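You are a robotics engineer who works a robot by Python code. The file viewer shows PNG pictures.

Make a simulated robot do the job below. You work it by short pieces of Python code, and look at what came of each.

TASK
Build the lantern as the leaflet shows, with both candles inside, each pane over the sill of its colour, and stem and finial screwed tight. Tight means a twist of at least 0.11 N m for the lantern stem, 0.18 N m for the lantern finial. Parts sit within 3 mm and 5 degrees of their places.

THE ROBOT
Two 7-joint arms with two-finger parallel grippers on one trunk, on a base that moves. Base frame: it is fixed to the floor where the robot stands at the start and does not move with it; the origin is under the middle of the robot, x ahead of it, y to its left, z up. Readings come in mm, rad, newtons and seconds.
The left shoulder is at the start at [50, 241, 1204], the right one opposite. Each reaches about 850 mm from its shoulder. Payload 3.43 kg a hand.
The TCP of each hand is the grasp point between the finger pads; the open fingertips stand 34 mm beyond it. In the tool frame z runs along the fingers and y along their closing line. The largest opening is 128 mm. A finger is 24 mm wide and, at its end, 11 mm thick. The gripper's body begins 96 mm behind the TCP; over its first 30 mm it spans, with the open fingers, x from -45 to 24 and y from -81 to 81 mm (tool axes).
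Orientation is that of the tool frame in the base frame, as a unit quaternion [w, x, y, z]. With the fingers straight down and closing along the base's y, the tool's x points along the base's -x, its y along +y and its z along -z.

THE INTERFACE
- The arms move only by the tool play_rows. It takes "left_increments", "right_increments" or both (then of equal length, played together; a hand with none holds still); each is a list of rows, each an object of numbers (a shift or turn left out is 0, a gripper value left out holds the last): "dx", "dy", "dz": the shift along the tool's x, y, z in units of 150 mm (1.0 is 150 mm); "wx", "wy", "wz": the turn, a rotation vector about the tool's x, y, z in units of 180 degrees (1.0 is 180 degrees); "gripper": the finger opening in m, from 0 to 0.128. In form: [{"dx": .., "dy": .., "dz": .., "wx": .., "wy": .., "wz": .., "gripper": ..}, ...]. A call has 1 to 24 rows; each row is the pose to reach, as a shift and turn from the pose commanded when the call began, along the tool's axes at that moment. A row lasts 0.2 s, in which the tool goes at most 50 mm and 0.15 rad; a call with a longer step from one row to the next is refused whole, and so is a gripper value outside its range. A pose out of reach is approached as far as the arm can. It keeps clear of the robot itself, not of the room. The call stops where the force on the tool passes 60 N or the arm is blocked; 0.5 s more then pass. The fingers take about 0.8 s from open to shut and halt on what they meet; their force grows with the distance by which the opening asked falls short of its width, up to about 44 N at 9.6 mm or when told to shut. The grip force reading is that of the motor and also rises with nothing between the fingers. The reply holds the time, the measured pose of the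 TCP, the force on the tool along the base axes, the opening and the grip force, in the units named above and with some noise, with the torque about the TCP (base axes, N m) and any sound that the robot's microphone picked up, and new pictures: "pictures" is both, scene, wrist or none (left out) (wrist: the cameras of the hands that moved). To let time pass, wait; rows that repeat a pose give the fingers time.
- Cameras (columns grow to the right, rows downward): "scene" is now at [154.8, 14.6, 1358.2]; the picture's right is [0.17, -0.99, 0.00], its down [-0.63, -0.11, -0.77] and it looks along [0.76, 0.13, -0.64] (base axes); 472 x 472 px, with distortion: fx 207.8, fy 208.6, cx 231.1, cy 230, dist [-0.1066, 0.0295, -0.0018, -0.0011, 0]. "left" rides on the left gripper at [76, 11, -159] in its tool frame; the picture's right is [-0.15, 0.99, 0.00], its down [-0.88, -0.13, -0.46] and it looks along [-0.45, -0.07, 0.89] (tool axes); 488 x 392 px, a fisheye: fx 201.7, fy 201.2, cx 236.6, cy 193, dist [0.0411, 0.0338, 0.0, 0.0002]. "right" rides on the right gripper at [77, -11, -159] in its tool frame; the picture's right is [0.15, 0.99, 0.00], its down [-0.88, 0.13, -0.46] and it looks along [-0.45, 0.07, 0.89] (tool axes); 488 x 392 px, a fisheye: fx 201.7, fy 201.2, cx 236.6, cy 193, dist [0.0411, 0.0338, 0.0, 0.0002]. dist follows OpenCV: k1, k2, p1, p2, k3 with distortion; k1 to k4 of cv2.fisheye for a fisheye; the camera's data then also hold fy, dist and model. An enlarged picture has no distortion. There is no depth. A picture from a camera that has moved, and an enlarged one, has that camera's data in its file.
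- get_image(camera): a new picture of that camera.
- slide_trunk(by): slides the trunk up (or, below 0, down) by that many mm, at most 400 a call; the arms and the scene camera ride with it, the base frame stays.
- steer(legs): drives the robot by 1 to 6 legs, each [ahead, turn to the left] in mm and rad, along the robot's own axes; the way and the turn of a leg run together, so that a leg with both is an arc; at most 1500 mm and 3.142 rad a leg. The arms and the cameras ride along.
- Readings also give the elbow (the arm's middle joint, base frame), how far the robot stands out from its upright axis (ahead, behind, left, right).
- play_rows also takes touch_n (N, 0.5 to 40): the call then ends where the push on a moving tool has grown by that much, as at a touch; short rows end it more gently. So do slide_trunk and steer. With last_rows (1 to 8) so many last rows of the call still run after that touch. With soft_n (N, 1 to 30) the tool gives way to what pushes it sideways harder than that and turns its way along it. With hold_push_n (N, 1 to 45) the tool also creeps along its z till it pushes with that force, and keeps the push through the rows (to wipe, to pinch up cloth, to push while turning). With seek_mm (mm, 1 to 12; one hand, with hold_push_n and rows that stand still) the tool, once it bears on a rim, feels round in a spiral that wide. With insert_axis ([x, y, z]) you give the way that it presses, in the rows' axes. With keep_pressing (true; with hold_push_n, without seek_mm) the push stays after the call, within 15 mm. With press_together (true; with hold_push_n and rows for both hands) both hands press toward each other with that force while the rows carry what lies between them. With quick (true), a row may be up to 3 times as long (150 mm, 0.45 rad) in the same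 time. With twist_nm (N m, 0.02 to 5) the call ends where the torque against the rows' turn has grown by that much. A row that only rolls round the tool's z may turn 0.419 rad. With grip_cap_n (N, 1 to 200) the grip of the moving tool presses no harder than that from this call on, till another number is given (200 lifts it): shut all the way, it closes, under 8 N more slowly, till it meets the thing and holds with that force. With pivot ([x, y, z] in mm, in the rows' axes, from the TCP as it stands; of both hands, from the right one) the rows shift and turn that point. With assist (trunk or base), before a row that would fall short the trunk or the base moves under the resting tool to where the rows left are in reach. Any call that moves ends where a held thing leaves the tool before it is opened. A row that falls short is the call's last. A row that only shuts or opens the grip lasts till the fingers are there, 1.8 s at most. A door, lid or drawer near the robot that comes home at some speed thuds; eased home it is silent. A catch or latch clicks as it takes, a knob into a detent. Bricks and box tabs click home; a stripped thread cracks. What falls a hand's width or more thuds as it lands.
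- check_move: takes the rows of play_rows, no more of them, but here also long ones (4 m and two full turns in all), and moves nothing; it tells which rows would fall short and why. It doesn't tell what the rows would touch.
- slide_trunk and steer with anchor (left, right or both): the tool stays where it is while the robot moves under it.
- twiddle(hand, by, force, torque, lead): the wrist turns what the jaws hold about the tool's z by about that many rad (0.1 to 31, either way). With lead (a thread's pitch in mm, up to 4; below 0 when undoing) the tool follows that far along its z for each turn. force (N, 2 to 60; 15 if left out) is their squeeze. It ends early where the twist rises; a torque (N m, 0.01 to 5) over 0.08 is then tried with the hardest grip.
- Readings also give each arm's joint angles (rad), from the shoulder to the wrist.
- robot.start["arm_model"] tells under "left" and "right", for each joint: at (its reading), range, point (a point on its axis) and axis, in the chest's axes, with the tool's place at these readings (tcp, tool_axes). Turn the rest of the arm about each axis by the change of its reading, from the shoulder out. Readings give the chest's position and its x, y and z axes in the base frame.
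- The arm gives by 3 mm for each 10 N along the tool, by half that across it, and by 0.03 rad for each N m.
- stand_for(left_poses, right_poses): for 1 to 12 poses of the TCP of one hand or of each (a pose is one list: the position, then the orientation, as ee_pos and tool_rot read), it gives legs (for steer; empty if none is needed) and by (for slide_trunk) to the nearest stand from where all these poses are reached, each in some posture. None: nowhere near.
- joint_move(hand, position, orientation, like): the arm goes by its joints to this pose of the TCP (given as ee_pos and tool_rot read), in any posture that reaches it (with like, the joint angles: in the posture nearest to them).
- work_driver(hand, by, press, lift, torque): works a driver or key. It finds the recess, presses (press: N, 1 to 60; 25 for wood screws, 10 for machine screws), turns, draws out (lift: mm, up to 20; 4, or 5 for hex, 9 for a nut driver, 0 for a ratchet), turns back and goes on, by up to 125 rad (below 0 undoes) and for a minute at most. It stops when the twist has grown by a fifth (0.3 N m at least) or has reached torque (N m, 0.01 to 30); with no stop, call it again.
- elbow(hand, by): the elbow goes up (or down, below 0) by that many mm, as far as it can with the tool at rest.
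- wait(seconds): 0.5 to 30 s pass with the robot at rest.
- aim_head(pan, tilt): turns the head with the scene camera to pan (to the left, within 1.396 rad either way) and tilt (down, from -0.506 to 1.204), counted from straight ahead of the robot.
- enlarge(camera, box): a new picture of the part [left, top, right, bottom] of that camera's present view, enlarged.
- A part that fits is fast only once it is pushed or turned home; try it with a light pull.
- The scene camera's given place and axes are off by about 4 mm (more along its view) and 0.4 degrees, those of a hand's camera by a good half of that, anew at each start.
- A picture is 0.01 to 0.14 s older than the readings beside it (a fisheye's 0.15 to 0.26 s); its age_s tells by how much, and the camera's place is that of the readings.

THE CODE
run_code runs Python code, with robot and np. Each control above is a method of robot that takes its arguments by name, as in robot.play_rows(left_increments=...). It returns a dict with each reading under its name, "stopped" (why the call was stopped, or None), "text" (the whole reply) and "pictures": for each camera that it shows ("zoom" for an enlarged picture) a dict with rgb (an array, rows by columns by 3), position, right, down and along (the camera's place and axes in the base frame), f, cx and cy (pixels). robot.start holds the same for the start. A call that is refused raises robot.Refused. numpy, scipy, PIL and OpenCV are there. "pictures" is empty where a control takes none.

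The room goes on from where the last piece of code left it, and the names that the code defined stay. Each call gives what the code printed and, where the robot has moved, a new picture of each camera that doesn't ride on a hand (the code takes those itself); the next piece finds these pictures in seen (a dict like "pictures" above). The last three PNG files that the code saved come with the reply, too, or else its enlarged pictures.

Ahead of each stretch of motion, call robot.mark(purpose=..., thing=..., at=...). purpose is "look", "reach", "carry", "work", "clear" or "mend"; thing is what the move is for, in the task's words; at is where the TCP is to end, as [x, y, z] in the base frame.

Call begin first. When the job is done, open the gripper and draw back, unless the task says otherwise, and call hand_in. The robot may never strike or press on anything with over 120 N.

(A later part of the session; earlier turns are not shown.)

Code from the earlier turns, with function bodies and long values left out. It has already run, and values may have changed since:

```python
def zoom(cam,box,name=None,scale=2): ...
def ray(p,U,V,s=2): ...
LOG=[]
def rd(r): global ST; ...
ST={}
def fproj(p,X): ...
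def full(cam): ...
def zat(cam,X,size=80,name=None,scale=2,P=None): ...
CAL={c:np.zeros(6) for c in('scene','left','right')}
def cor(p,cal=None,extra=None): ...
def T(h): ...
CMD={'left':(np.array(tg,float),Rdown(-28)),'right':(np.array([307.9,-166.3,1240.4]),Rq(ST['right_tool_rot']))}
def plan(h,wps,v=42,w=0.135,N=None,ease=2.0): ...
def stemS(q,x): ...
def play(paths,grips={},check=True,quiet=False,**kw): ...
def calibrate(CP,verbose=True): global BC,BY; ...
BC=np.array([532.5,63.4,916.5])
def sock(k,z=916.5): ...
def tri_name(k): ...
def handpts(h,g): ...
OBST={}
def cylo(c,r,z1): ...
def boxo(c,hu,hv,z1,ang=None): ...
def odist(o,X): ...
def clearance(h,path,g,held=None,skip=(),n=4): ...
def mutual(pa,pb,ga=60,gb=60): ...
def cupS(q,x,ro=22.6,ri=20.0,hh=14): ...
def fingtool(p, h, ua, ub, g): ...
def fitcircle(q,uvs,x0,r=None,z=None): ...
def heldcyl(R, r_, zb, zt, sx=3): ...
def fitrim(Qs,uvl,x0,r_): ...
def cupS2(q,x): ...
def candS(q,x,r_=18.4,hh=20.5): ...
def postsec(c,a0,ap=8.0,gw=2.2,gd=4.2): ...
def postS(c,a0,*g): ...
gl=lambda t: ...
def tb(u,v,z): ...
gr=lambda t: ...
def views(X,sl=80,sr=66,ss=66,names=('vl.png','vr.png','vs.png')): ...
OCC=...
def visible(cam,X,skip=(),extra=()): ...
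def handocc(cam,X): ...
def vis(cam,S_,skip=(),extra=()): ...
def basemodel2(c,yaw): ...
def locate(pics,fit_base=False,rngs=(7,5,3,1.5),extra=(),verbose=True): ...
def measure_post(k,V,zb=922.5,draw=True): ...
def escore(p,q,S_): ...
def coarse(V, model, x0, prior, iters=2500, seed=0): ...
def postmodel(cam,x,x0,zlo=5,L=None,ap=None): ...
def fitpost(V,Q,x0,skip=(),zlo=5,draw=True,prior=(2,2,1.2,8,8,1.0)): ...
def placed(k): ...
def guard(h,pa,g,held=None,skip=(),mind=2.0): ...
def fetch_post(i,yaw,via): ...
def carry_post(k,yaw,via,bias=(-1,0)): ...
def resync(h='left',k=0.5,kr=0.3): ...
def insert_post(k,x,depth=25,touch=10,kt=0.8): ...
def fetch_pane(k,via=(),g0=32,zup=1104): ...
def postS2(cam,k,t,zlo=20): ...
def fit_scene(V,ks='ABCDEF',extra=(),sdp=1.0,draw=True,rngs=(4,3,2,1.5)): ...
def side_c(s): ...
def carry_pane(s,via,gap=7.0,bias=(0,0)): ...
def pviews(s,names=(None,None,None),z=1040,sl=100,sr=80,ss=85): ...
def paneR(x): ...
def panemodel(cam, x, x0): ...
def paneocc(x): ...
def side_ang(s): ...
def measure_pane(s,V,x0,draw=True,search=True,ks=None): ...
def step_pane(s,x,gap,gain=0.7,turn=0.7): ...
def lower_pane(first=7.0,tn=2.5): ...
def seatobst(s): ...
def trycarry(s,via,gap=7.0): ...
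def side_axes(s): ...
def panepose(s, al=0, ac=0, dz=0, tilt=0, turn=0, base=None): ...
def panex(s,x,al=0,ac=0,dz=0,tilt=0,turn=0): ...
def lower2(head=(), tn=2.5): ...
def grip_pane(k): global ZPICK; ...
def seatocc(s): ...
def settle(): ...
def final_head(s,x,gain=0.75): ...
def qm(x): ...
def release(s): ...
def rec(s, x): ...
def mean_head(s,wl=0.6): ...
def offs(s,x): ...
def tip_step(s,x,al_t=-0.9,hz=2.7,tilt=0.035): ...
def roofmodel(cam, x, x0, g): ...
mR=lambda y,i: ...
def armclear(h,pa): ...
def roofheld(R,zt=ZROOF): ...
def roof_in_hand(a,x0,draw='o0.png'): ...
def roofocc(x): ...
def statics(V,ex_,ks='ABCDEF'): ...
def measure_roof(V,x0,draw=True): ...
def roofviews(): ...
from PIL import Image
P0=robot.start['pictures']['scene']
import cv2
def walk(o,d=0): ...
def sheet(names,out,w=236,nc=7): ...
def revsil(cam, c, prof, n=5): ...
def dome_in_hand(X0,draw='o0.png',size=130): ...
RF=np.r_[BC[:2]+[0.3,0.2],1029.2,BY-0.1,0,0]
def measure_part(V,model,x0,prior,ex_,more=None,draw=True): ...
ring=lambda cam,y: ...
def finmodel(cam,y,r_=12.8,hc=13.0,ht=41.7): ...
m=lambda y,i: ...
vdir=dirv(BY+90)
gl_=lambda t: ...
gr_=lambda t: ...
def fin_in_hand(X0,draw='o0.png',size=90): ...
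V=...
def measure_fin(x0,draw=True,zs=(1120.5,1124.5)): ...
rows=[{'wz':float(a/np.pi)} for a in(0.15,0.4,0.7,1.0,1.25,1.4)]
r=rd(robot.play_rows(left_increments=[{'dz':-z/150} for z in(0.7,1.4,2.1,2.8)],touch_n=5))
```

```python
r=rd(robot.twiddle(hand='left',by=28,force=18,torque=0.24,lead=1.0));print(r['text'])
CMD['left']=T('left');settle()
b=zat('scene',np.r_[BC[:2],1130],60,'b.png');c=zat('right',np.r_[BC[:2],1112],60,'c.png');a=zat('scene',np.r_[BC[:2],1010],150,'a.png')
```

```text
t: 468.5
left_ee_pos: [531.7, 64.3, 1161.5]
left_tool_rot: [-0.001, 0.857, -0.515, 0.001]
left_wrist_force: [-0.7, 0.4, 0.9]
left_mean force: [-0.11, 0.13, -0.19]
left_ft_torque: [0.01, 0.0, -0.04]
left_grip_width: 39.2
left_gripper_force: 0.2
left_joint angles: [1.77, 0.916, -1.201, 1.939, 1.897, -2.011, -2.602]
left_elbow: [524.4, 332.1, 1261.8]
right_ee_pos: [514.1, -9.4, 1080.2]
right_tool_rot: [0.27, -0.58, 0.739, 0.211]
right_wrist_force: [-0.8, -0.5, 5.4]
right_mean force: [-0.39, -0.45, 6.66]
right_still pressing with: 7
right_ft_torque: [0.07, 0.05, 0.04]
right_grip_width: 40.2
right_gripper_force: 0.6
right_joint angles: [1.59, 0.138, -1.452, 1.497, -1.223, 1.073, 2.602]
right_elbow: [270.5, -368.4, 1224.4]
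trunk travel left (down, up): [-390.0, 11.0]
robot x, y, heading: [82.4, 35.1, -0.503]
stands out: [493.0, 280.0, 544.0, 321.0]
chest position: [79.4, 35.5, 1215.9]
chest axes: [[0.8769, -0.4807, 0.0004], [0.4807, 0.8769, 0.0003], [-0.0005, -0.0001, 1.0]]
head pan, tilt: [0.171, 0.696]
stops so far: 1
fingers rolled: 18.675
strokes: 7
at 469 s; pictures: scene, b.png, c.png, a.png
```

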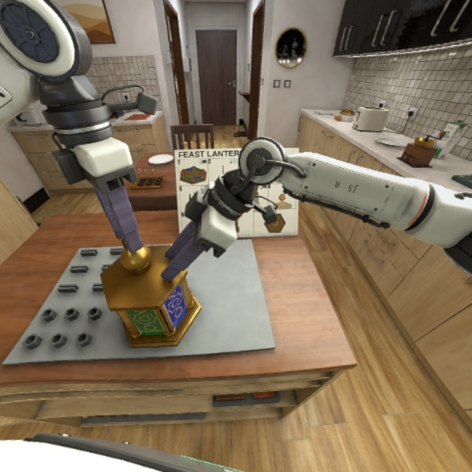

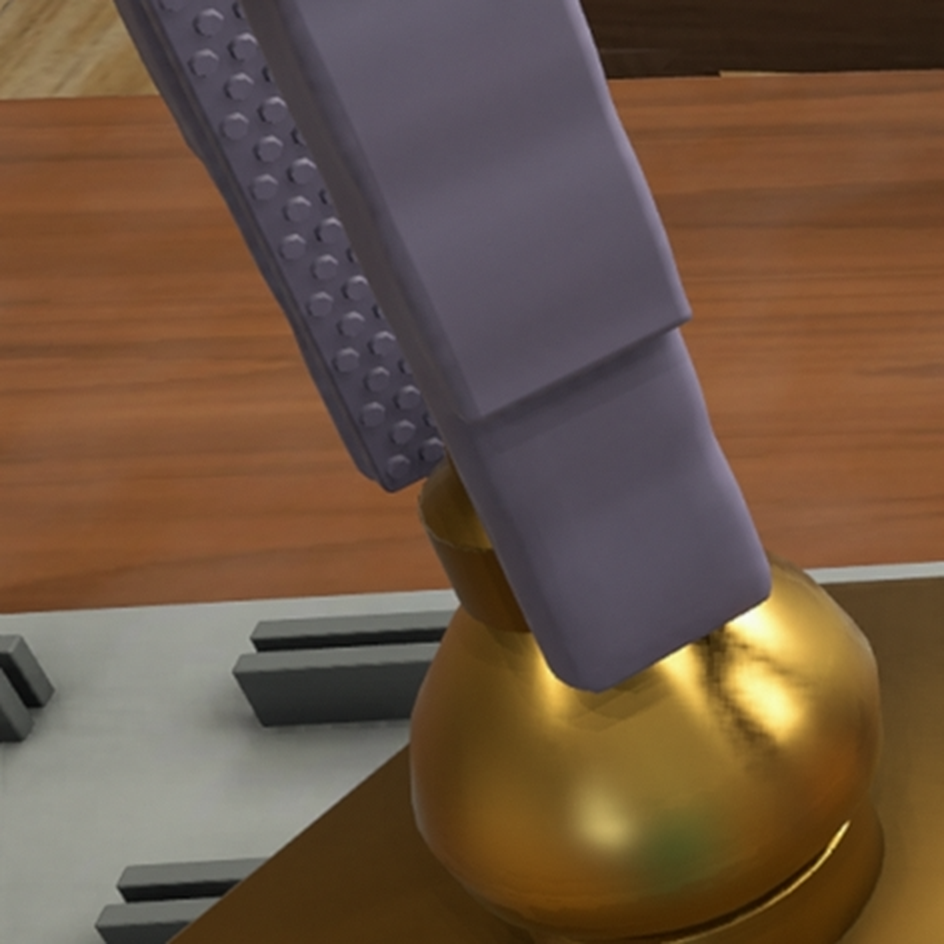

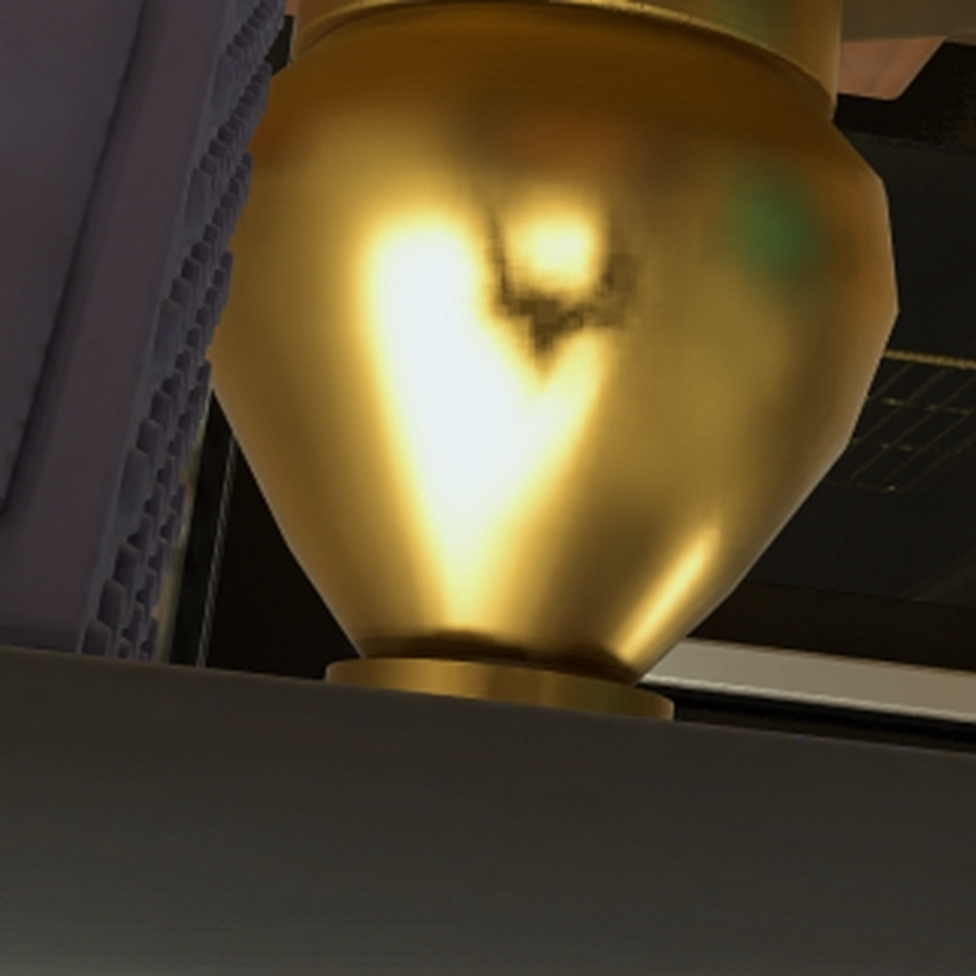

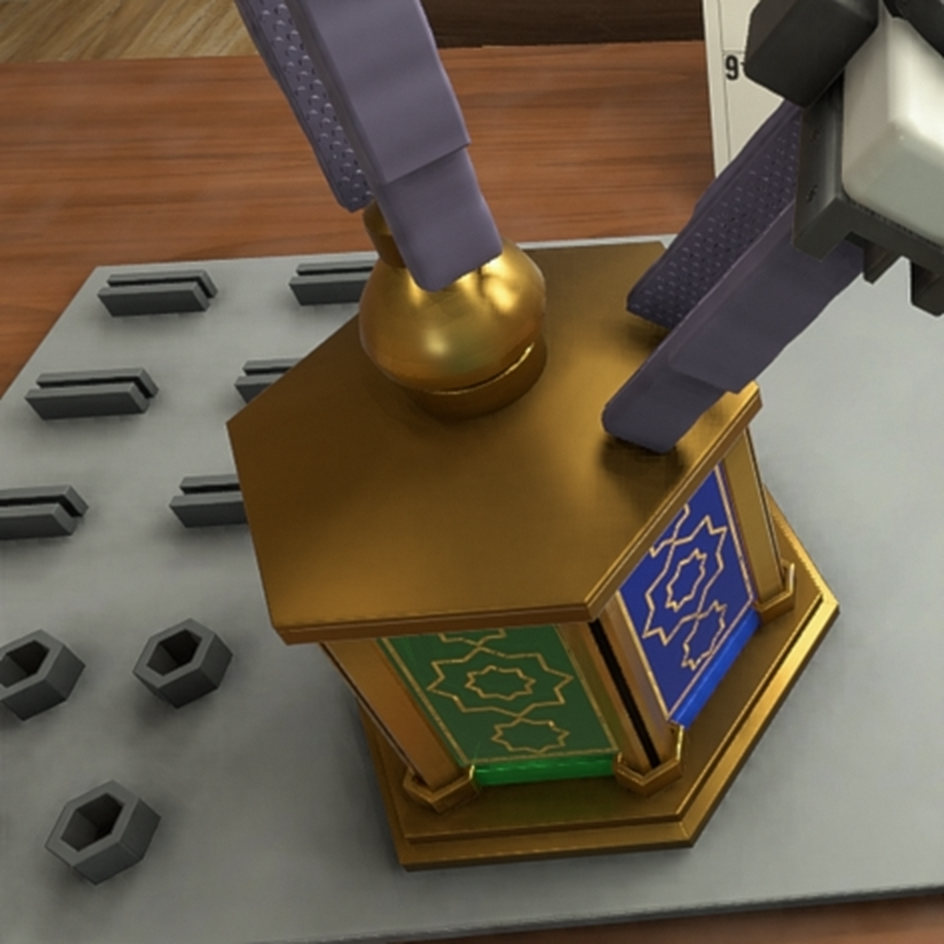

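```python
r=rd(robot.play_rows(left_increments=[{'dz':2.0/150}]));print(T('left')[0],ST['left_wrist_force'])
r=rd(robot.twiddle(hand='left',by=12,force=18,torque=0.24,lead=1.0));print(r['text'])
CMD['left']=T('left');settle()
b=zat('scene',np.r_[BC[:2],1130],60,'b.png');c=zat('right',np.r_[BC[:2],1112],60,'c.png');a=zat('scene',np.r_[BC[:2],1010],150,'a.png')
```

```text
[ 531.8   62.5 1158.3] [0.0, 0.5, -0.1]
t: 513.9
left_ee_pos: [531.1, 62.9, 1156.5]
left_tool_rot: [0.006, 0.859, 0.512, -0.004]
left_wrist_force: [-0.4, 0.5, -0.4]
left_mean force: [0.35, -0.17, -0.17]
left_ft_torque: [-0.01, 0.02, 0.0]
left_grip_width: 39.6
left_gripper_force: 0.0
left_joint angles: [1.738, 0.925, -1.171, 1.953, 1.888, -2.005, -0.443]
left_elbow: [526.8, 337.2, 1256.7]
right_ee_pos: [514.0, -9.6, 1080.1]
right_tool_rot: [0.272, -0.58, 0.738, 0.211]
right_wrist_force: [-0.4, 0.2, 8.1]
right_mean force: [0.16, -0.09, 7.82]
right_still pressing with: 7
right_ft_torque: [0.13, 0.05, 0.0]
right_grip_width: 40.1
right_gripper_force: 0.9
right_joint angles: [1.587, 0.141, -1.454, 1.499, -1.223, 1.07, 2.601]
right_elbow: [268.0, -370.1, 1223.0]
trunk travel left (down, up): [-388.0, 13.0]
robot x, y, heading: [82.4, 35.1, -0.503]
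stands out: [493.0, 280.0, 547.0, 322.0]
chest position: [80.2, 35.0, 1217.3]
chest axes: [[0.8769, -0.4807, 0.0005], [0.4807, 0.8769, 0.0002], [-0.0005, 0.0, 1.0]]
head pan, tilt: [0.171, 0.696]
stops so far: 1
fingers rolled: 7.261
strokes: 5
stopped: the twist at the wrist rose to the torque asked for
at 514 s; pictures: scene, b.png, c.png, a.png
```

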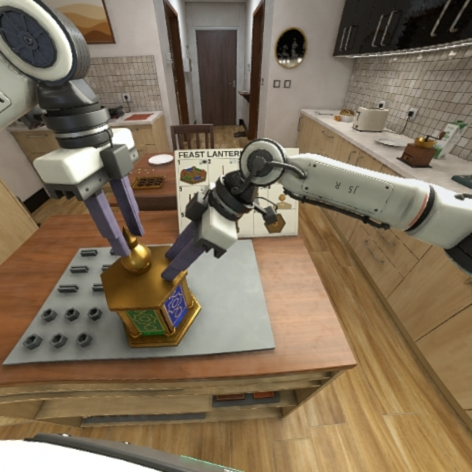

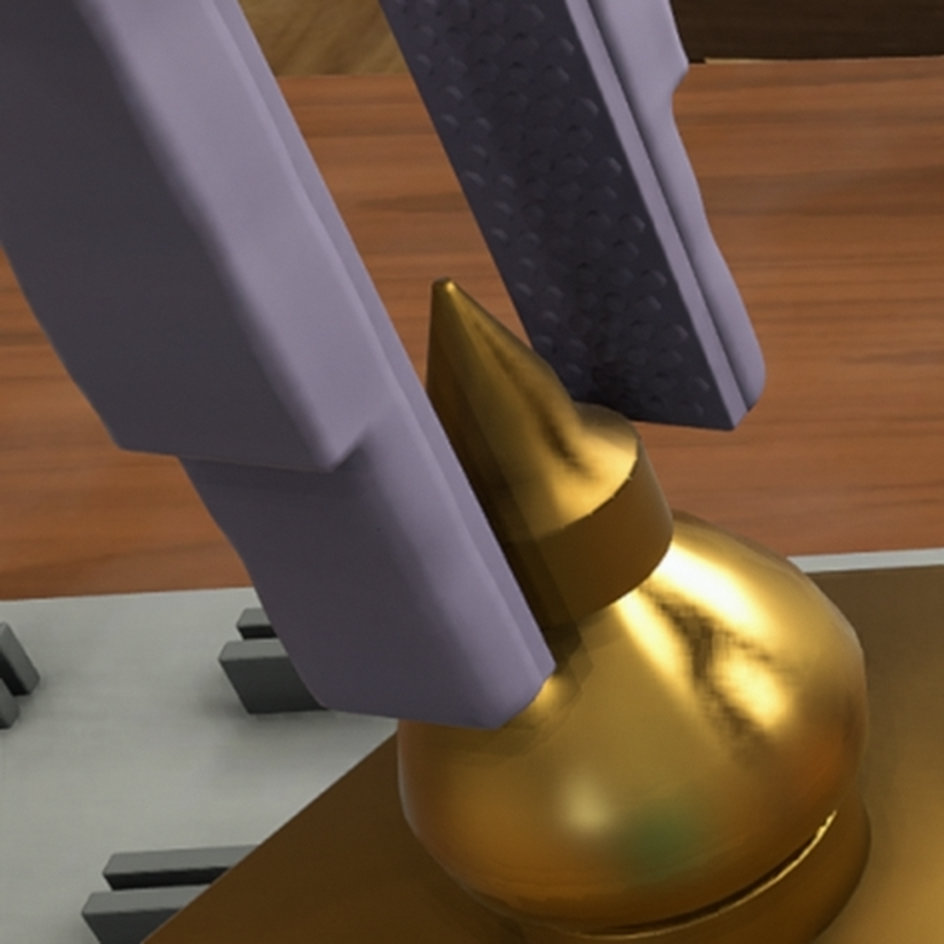

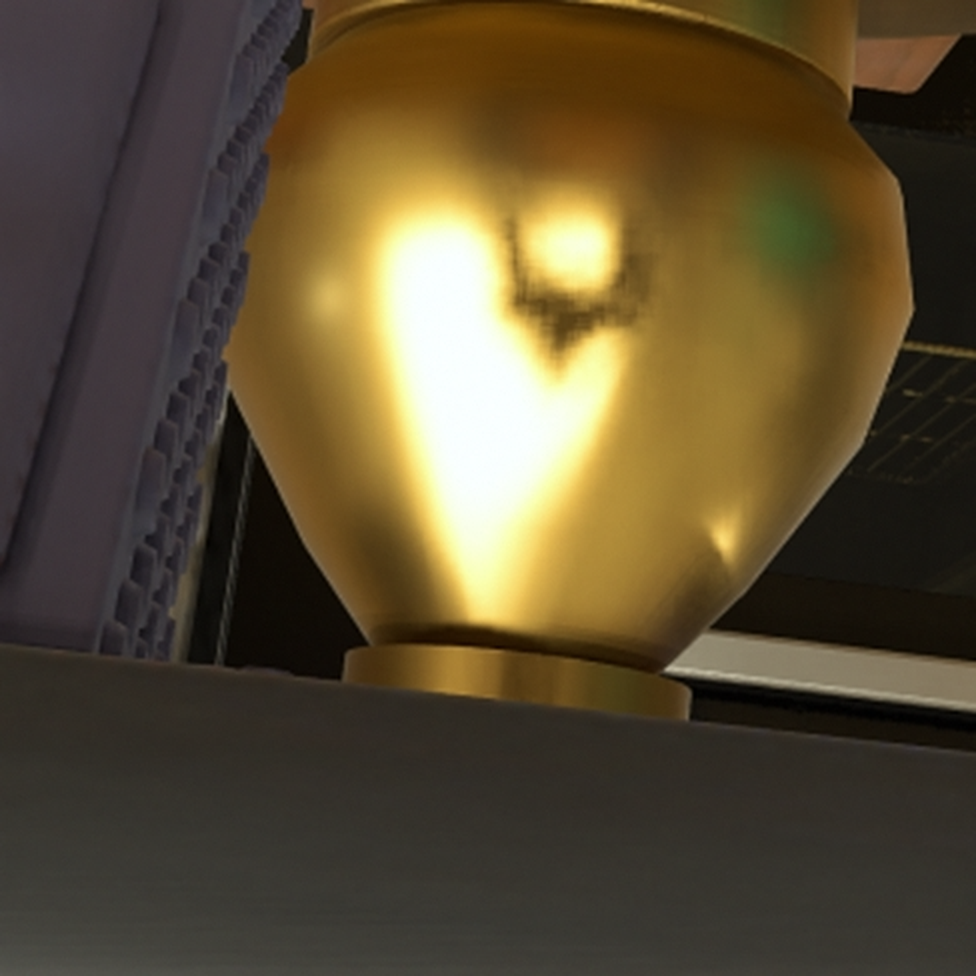

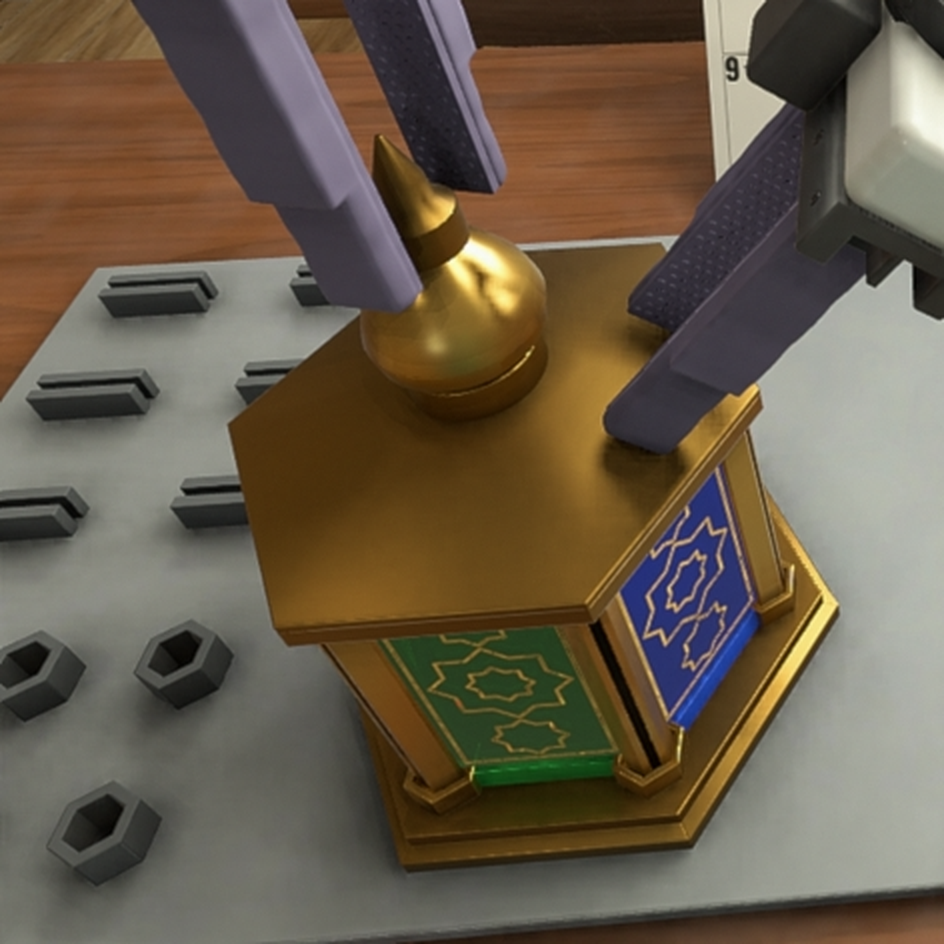

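```python
OBST['finS']=cylo(BC,13,1134);OBST['finT']=cylo(BC,8,1162);CMD['right']=T('right')
p0,R0=CMD['left'];pl=plan('left',[(p0+[0,0,62],R0,22),(np.array([500,235,1228.]),R0)],v=30)
p1,R1=CMD['right'];pr2=plan('right',[(p1+[0,0,16]-vdir*14,R1,12),(p1+[0,0,22]-vdir*175,R1)],v=30)
n=max(len(pl),len(pr2));pl=plan('left',[(p0+[0,0,62],R0,22),(np.array([500,235,1228.]),R0)],v=30,N=n);pr2=plan('right',[(p1+[0,0,16]-vdir*14,R1,12),(p1+[0,0,22]-vdir*175,R1)],v=30,N=n)
gl_=lambda t:60 if t<1 else 100;gr_=lambda t:40 if t<0.9 else 110
guard('left',pl,lambda t:40 if t<0.3 else gl_(t));clearance('right',pr2,gr_,skip=('roofB','roofC'));mutual(pl,pr2,100,110)
robot.mark(purpose='clear',thing='finial',at=[500,235,1228])
r=play({'left':pl,'right':pr2},{'left':gl_,'right':gr_});settle()
V=[zat('left',np.r_[BC[:2],1020],170),zat('scene',np.r_[BC[:2],1030],150),zat('right',np.r_[BC[:2],1010],150)]
for p,n_ in zip(V,'abc'): Image.fromarray(p['rgb']).resize((p['rgb'].shape[1]*2,p['rgb'].shape[0]*2),Image.BICUBIC).save(n_+'.png')
```

```text
11 rows; nearest [('domeT', (6.1, 0.15)), ('finS', (6.3, 0.15)), ('finT', (11.1, 0.15)), ('stem', (14.3, 0.15))]
right 11 rows; nearest [('roofA', (8.1, 0.34)), ('pAF', (13.6, 0.34)), ('pEF', (13.8, 0.34)), ('PF', (17.4, 0.34))]
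mutual [58, 75, 109, 147, 183, 223, 265, 308, 342, 363, 370]
CHECK: left hand would fall short: row 9, 10, 11 (row 9: joint 1, 6 at its end (1 is at the shoulder); short by 5.0 mm and 0.0 rad; another posture of the arm reaches the last pose; with assist the robot looks for a place from which the rows are in reach)
Traceback (most recent call last):
  File "code162", line 8, in <module>
    r=play({'left':pl,'right':pr2},{'left':gl_,'right':gr_});settle()
  File "code37", line 17, in play
    if 'every row is in reach' not in c: print('CHECK:',c);raise RuntimeError('out of reach')
                                                           ^^^^^^^^^^^^^^^^^^^^^^^^^^^^^^^^^^
RuntimeError: out of reach
at 514 s; pictures: scene
```

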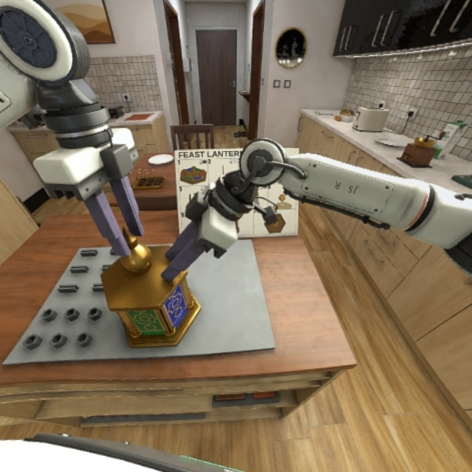

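```python
wlL=[(p0+[0,0,30]+R0[:,0]*45,R0,22),(np.array([560,250,1180.]),R0)];wlR=[(p1+[0,0,16]-vdir*14,R1,12),(p1+[0,0,22]-vdir*175,R1)]
n=max(len(plan('left',wlL,v=30)),len(plan('right',wlR,v=30)));pl=plan('left',wlL,v=30,N=n);pr2=plan('right',wlR,v=30,N=n)
guard('left',pl,lambda t:40 if t<0.3 else gl_(t));mutual(pl,pr2,100,110)
robot.mark(purpose='clear',thing='finial',at=[560,250,1180])
r=play({'left':pl,'right':pr2},{'left':gl_,'right':gr_});settle()
V=[zat('left',np.r_[BC[:2],1020],200,'a.png'),zat('scene',np.r_[BC[:2],1030],150,'b.png'),zat('right',np.r_[BC[:2],1010],150,'c.png')]
```

```text
10 rows; nearest [('domeT', (4.8, 0.17)), ('finS', (6.2, 0.17)), ('finT', (11.1, 0.17)), ('stem', (14.2, 0.17))]
mutual [61, 86, 129, 173, 218, 265, 312, 352, 377, 385]
left pos [ 560.1  250.2 1179.8] err [ 0.1  0.2 -0.2] rot err mrad [-1.7 -1.   0. ] F [0.3, 0.3, -0.4] M [0.01, 0.0, 0.01] w 99.7 gf 0.1 q [ 2.94  1.4  -2.37  1.94  1.97 -2.01 -1.02]
right pos [ 469.7 -178.9 1101. ] err [-0.87  0.22 -1.1 ] rot err mrad [-8.4  4.7 -1.7] F [-0.4, 0.7, -0.3] M [-0.01, 0.02, 0.0] w 110.2 gf 0.1 q [ 1.57  0.56 -1.36  1.62 -1.08  1.28  2.35]
t 516.9 chest [81.0, 35.4, 1215.2] | left joints allow a turn about the tool's z of: [1.92, -4.014] ; right joints allow a turn about the tool's z of: [0.698, -5.411]
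at 517 s; pictures: scene, a.png, b.png, c.png
```

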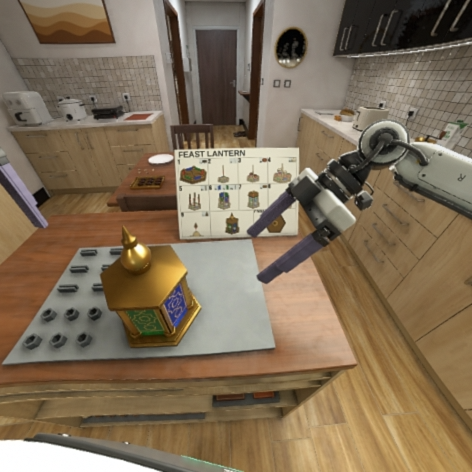

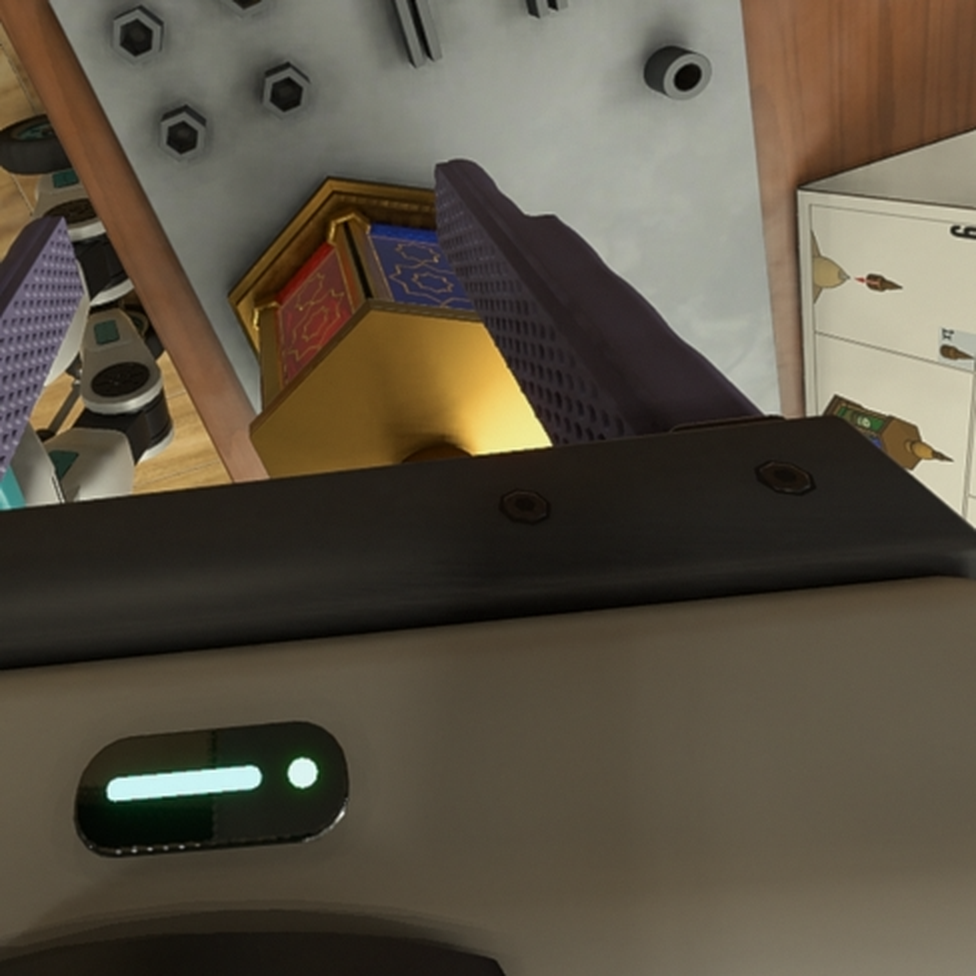

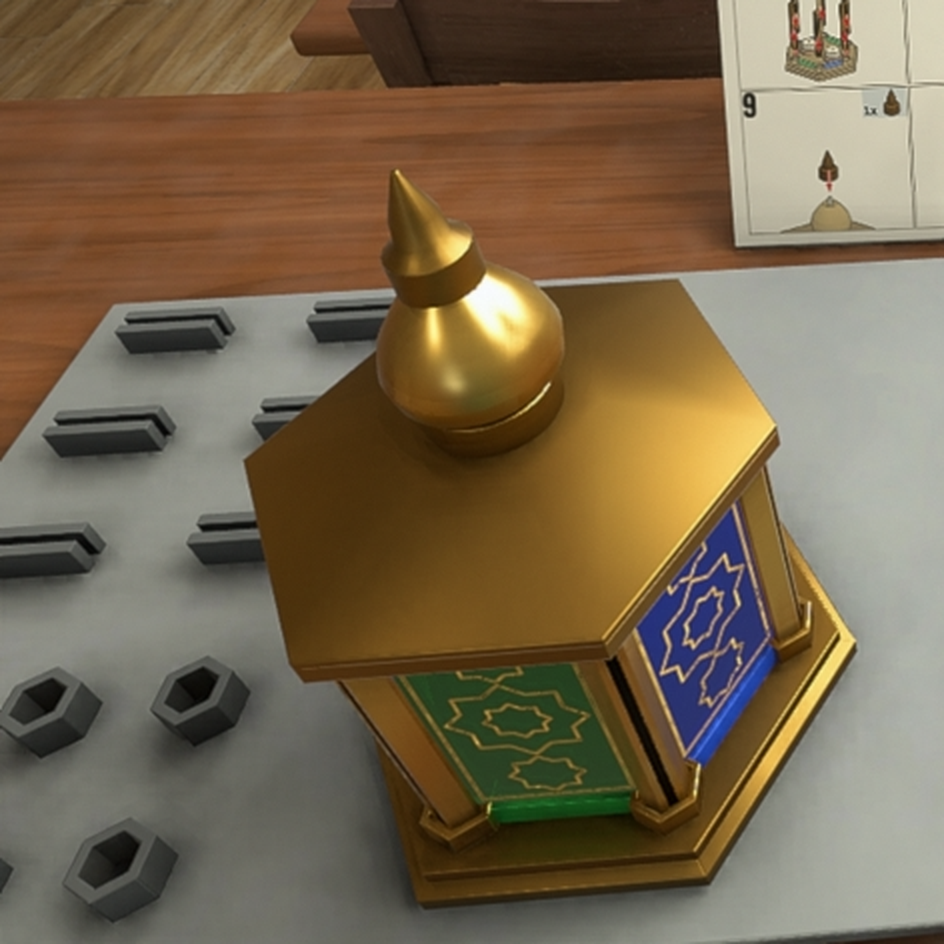

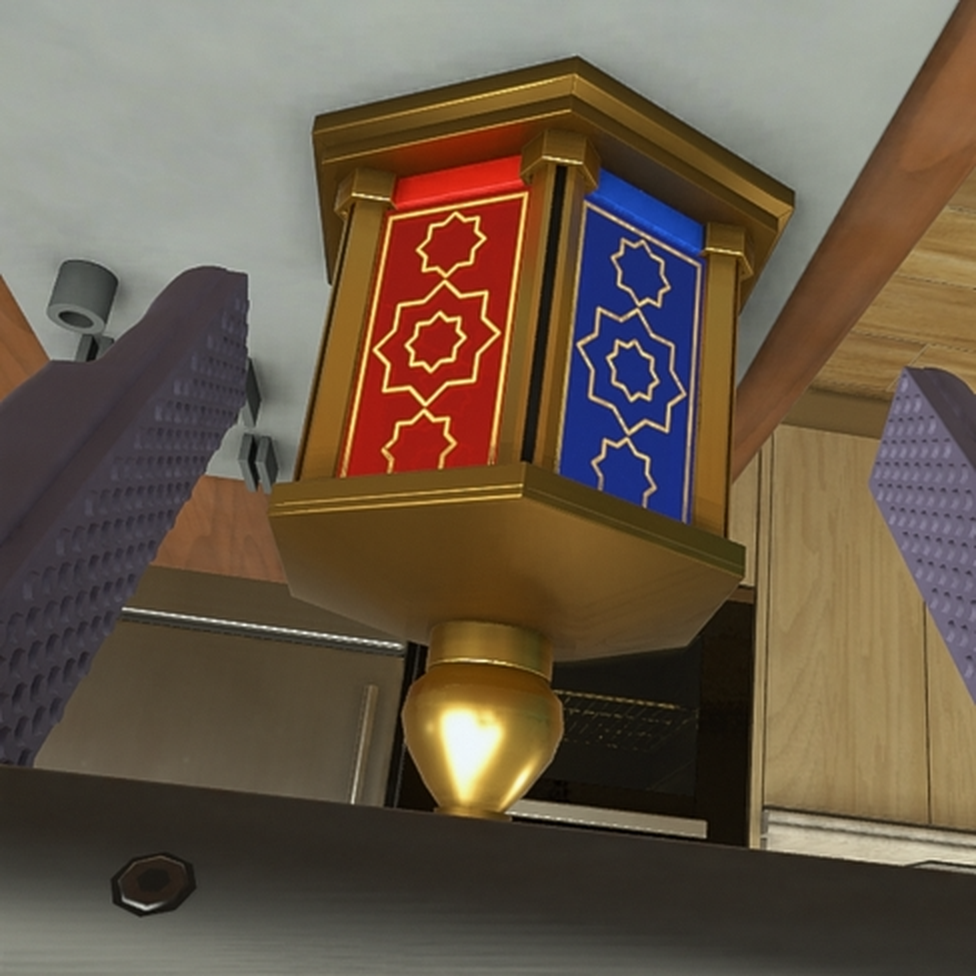

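```python
for j in range(3): OCC.pop(f'roof{j}',None)
xr=measure_roof(V[1:],RF,draw=False)
RF=np.r_[xr[:4],0,0]
yf=measure_part([V[1]],lambda cam,y:finmodel(cam,y,12.7,14),np.r_[RF[:2],1119],[0.5,1,1.5],[(BC,28,1078,1105)],draw=False)
keys=set()
for L in LOG:
    for k,v in L.items():
        if any(w in (k+str(v)).lower() for w in('sound','thud','crack','heard','click','left the tool')): print(L['t'],k,str(v)[:150])
print('largest force read',max(np.linalg.norm(L[h+'_wrist_force']) for L in LOG for h in('left','right')))
# leaflet and mat corners now, drawn into the first picture
P=full('scene');z=zoom('scene',[150,130,310,290],'a.png')
im=cv2.resize(P0['rgb'],None,fx=2,fy=2,interpolation=cv2.INTER_CUBIC)
o,d=ray(cor(V[1]),736,247);X1=o+d*(881-o[2])/d[2];o,d=ray(cor(V[1]),113,305);X2=o+d*(887-o[2])/d[2]
o,d=ray(cor(V[1]),190,890);print(X1,X2)
for X in(X1,X2):
    u_=np.array(fproj(P0,X)).reshape(-1,2).mean(0)*2+0.5;cv2.circle(im,(int(u_[0]),int(u_[1])),5,(255,0,255),1)
Image.fromarray(im).save('b.png')
```

```text
edges [246, 245] median res px 0.28
roof offset from lantern [0.42 0.36] rim z 1029.22 turn 0.29 tilts [ 8.31 -0.34] sd [0.15 0.17 0.23 0.17 2.16 1.98] [130, 143]
edges [107] median res px 0.25
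offset from the roof axis [ 0.1  -0.09] z 1118.10 [] sd [0.69 0.28 0.61]
largest force read 8.734414691323053
[795.02 -24.63 881.  ] [855.27 321.03 887.  ]
at 517 s; pictures: a.png, b.png
```

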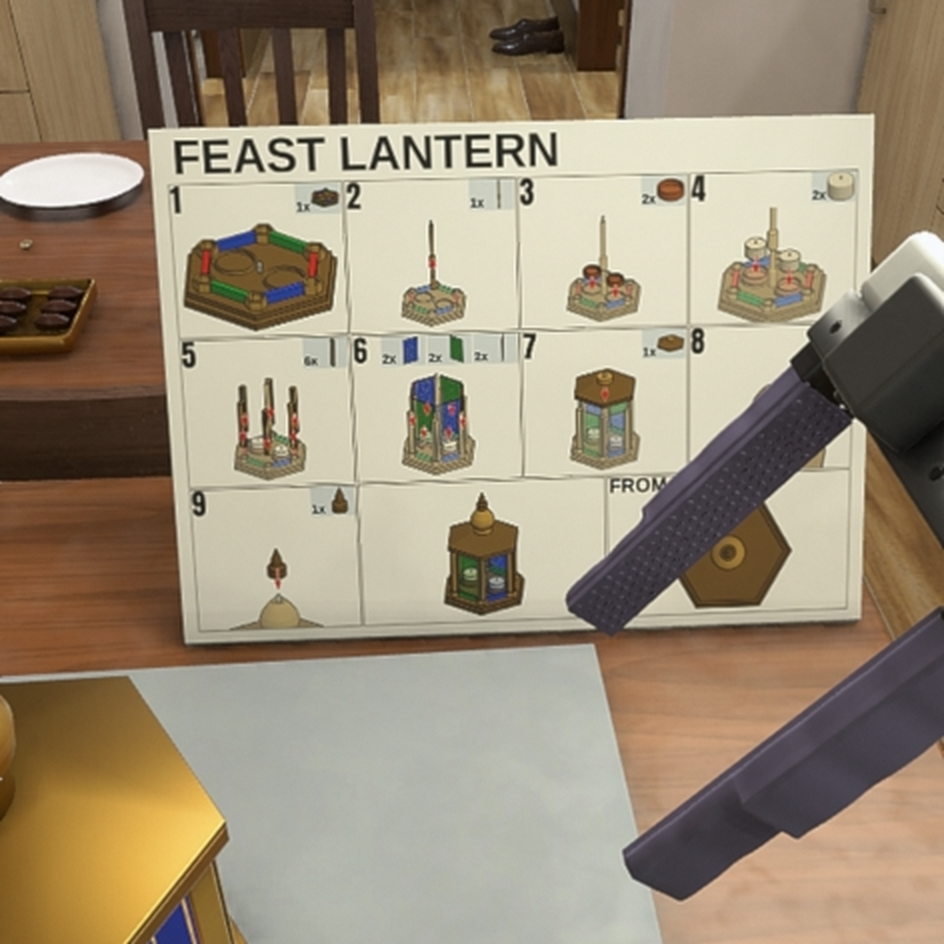

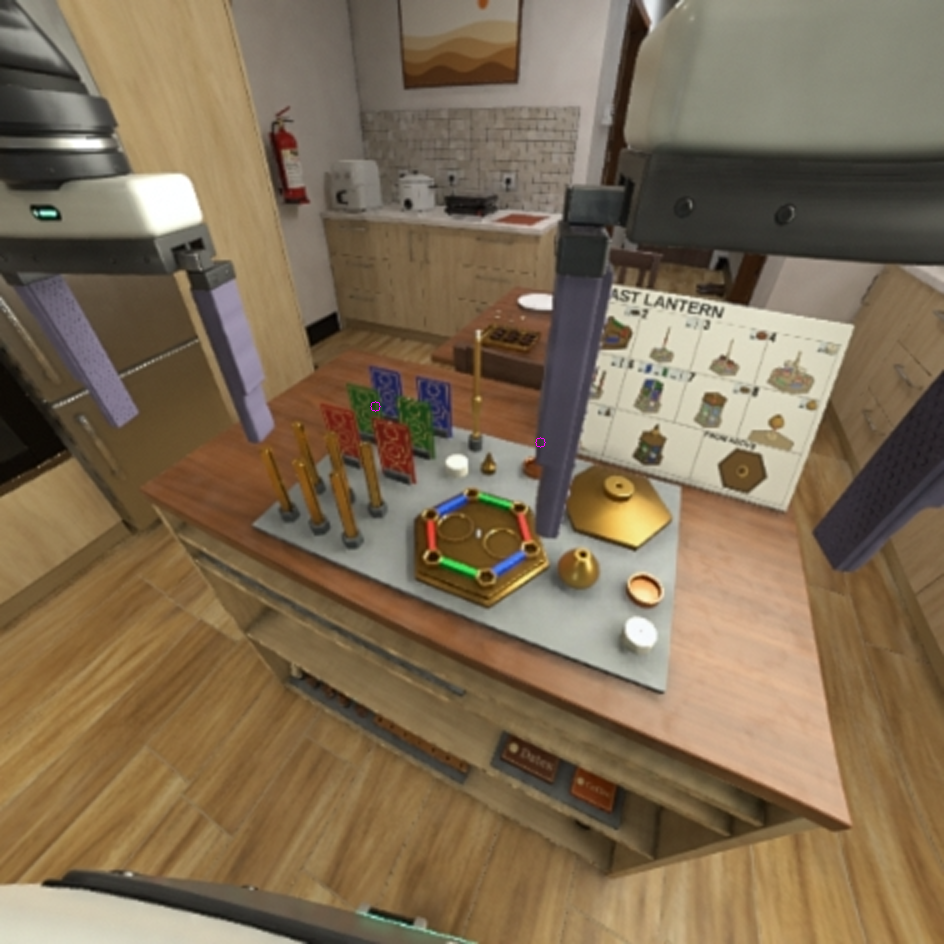

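Request:
hand_in()

```text
Handed in.
```

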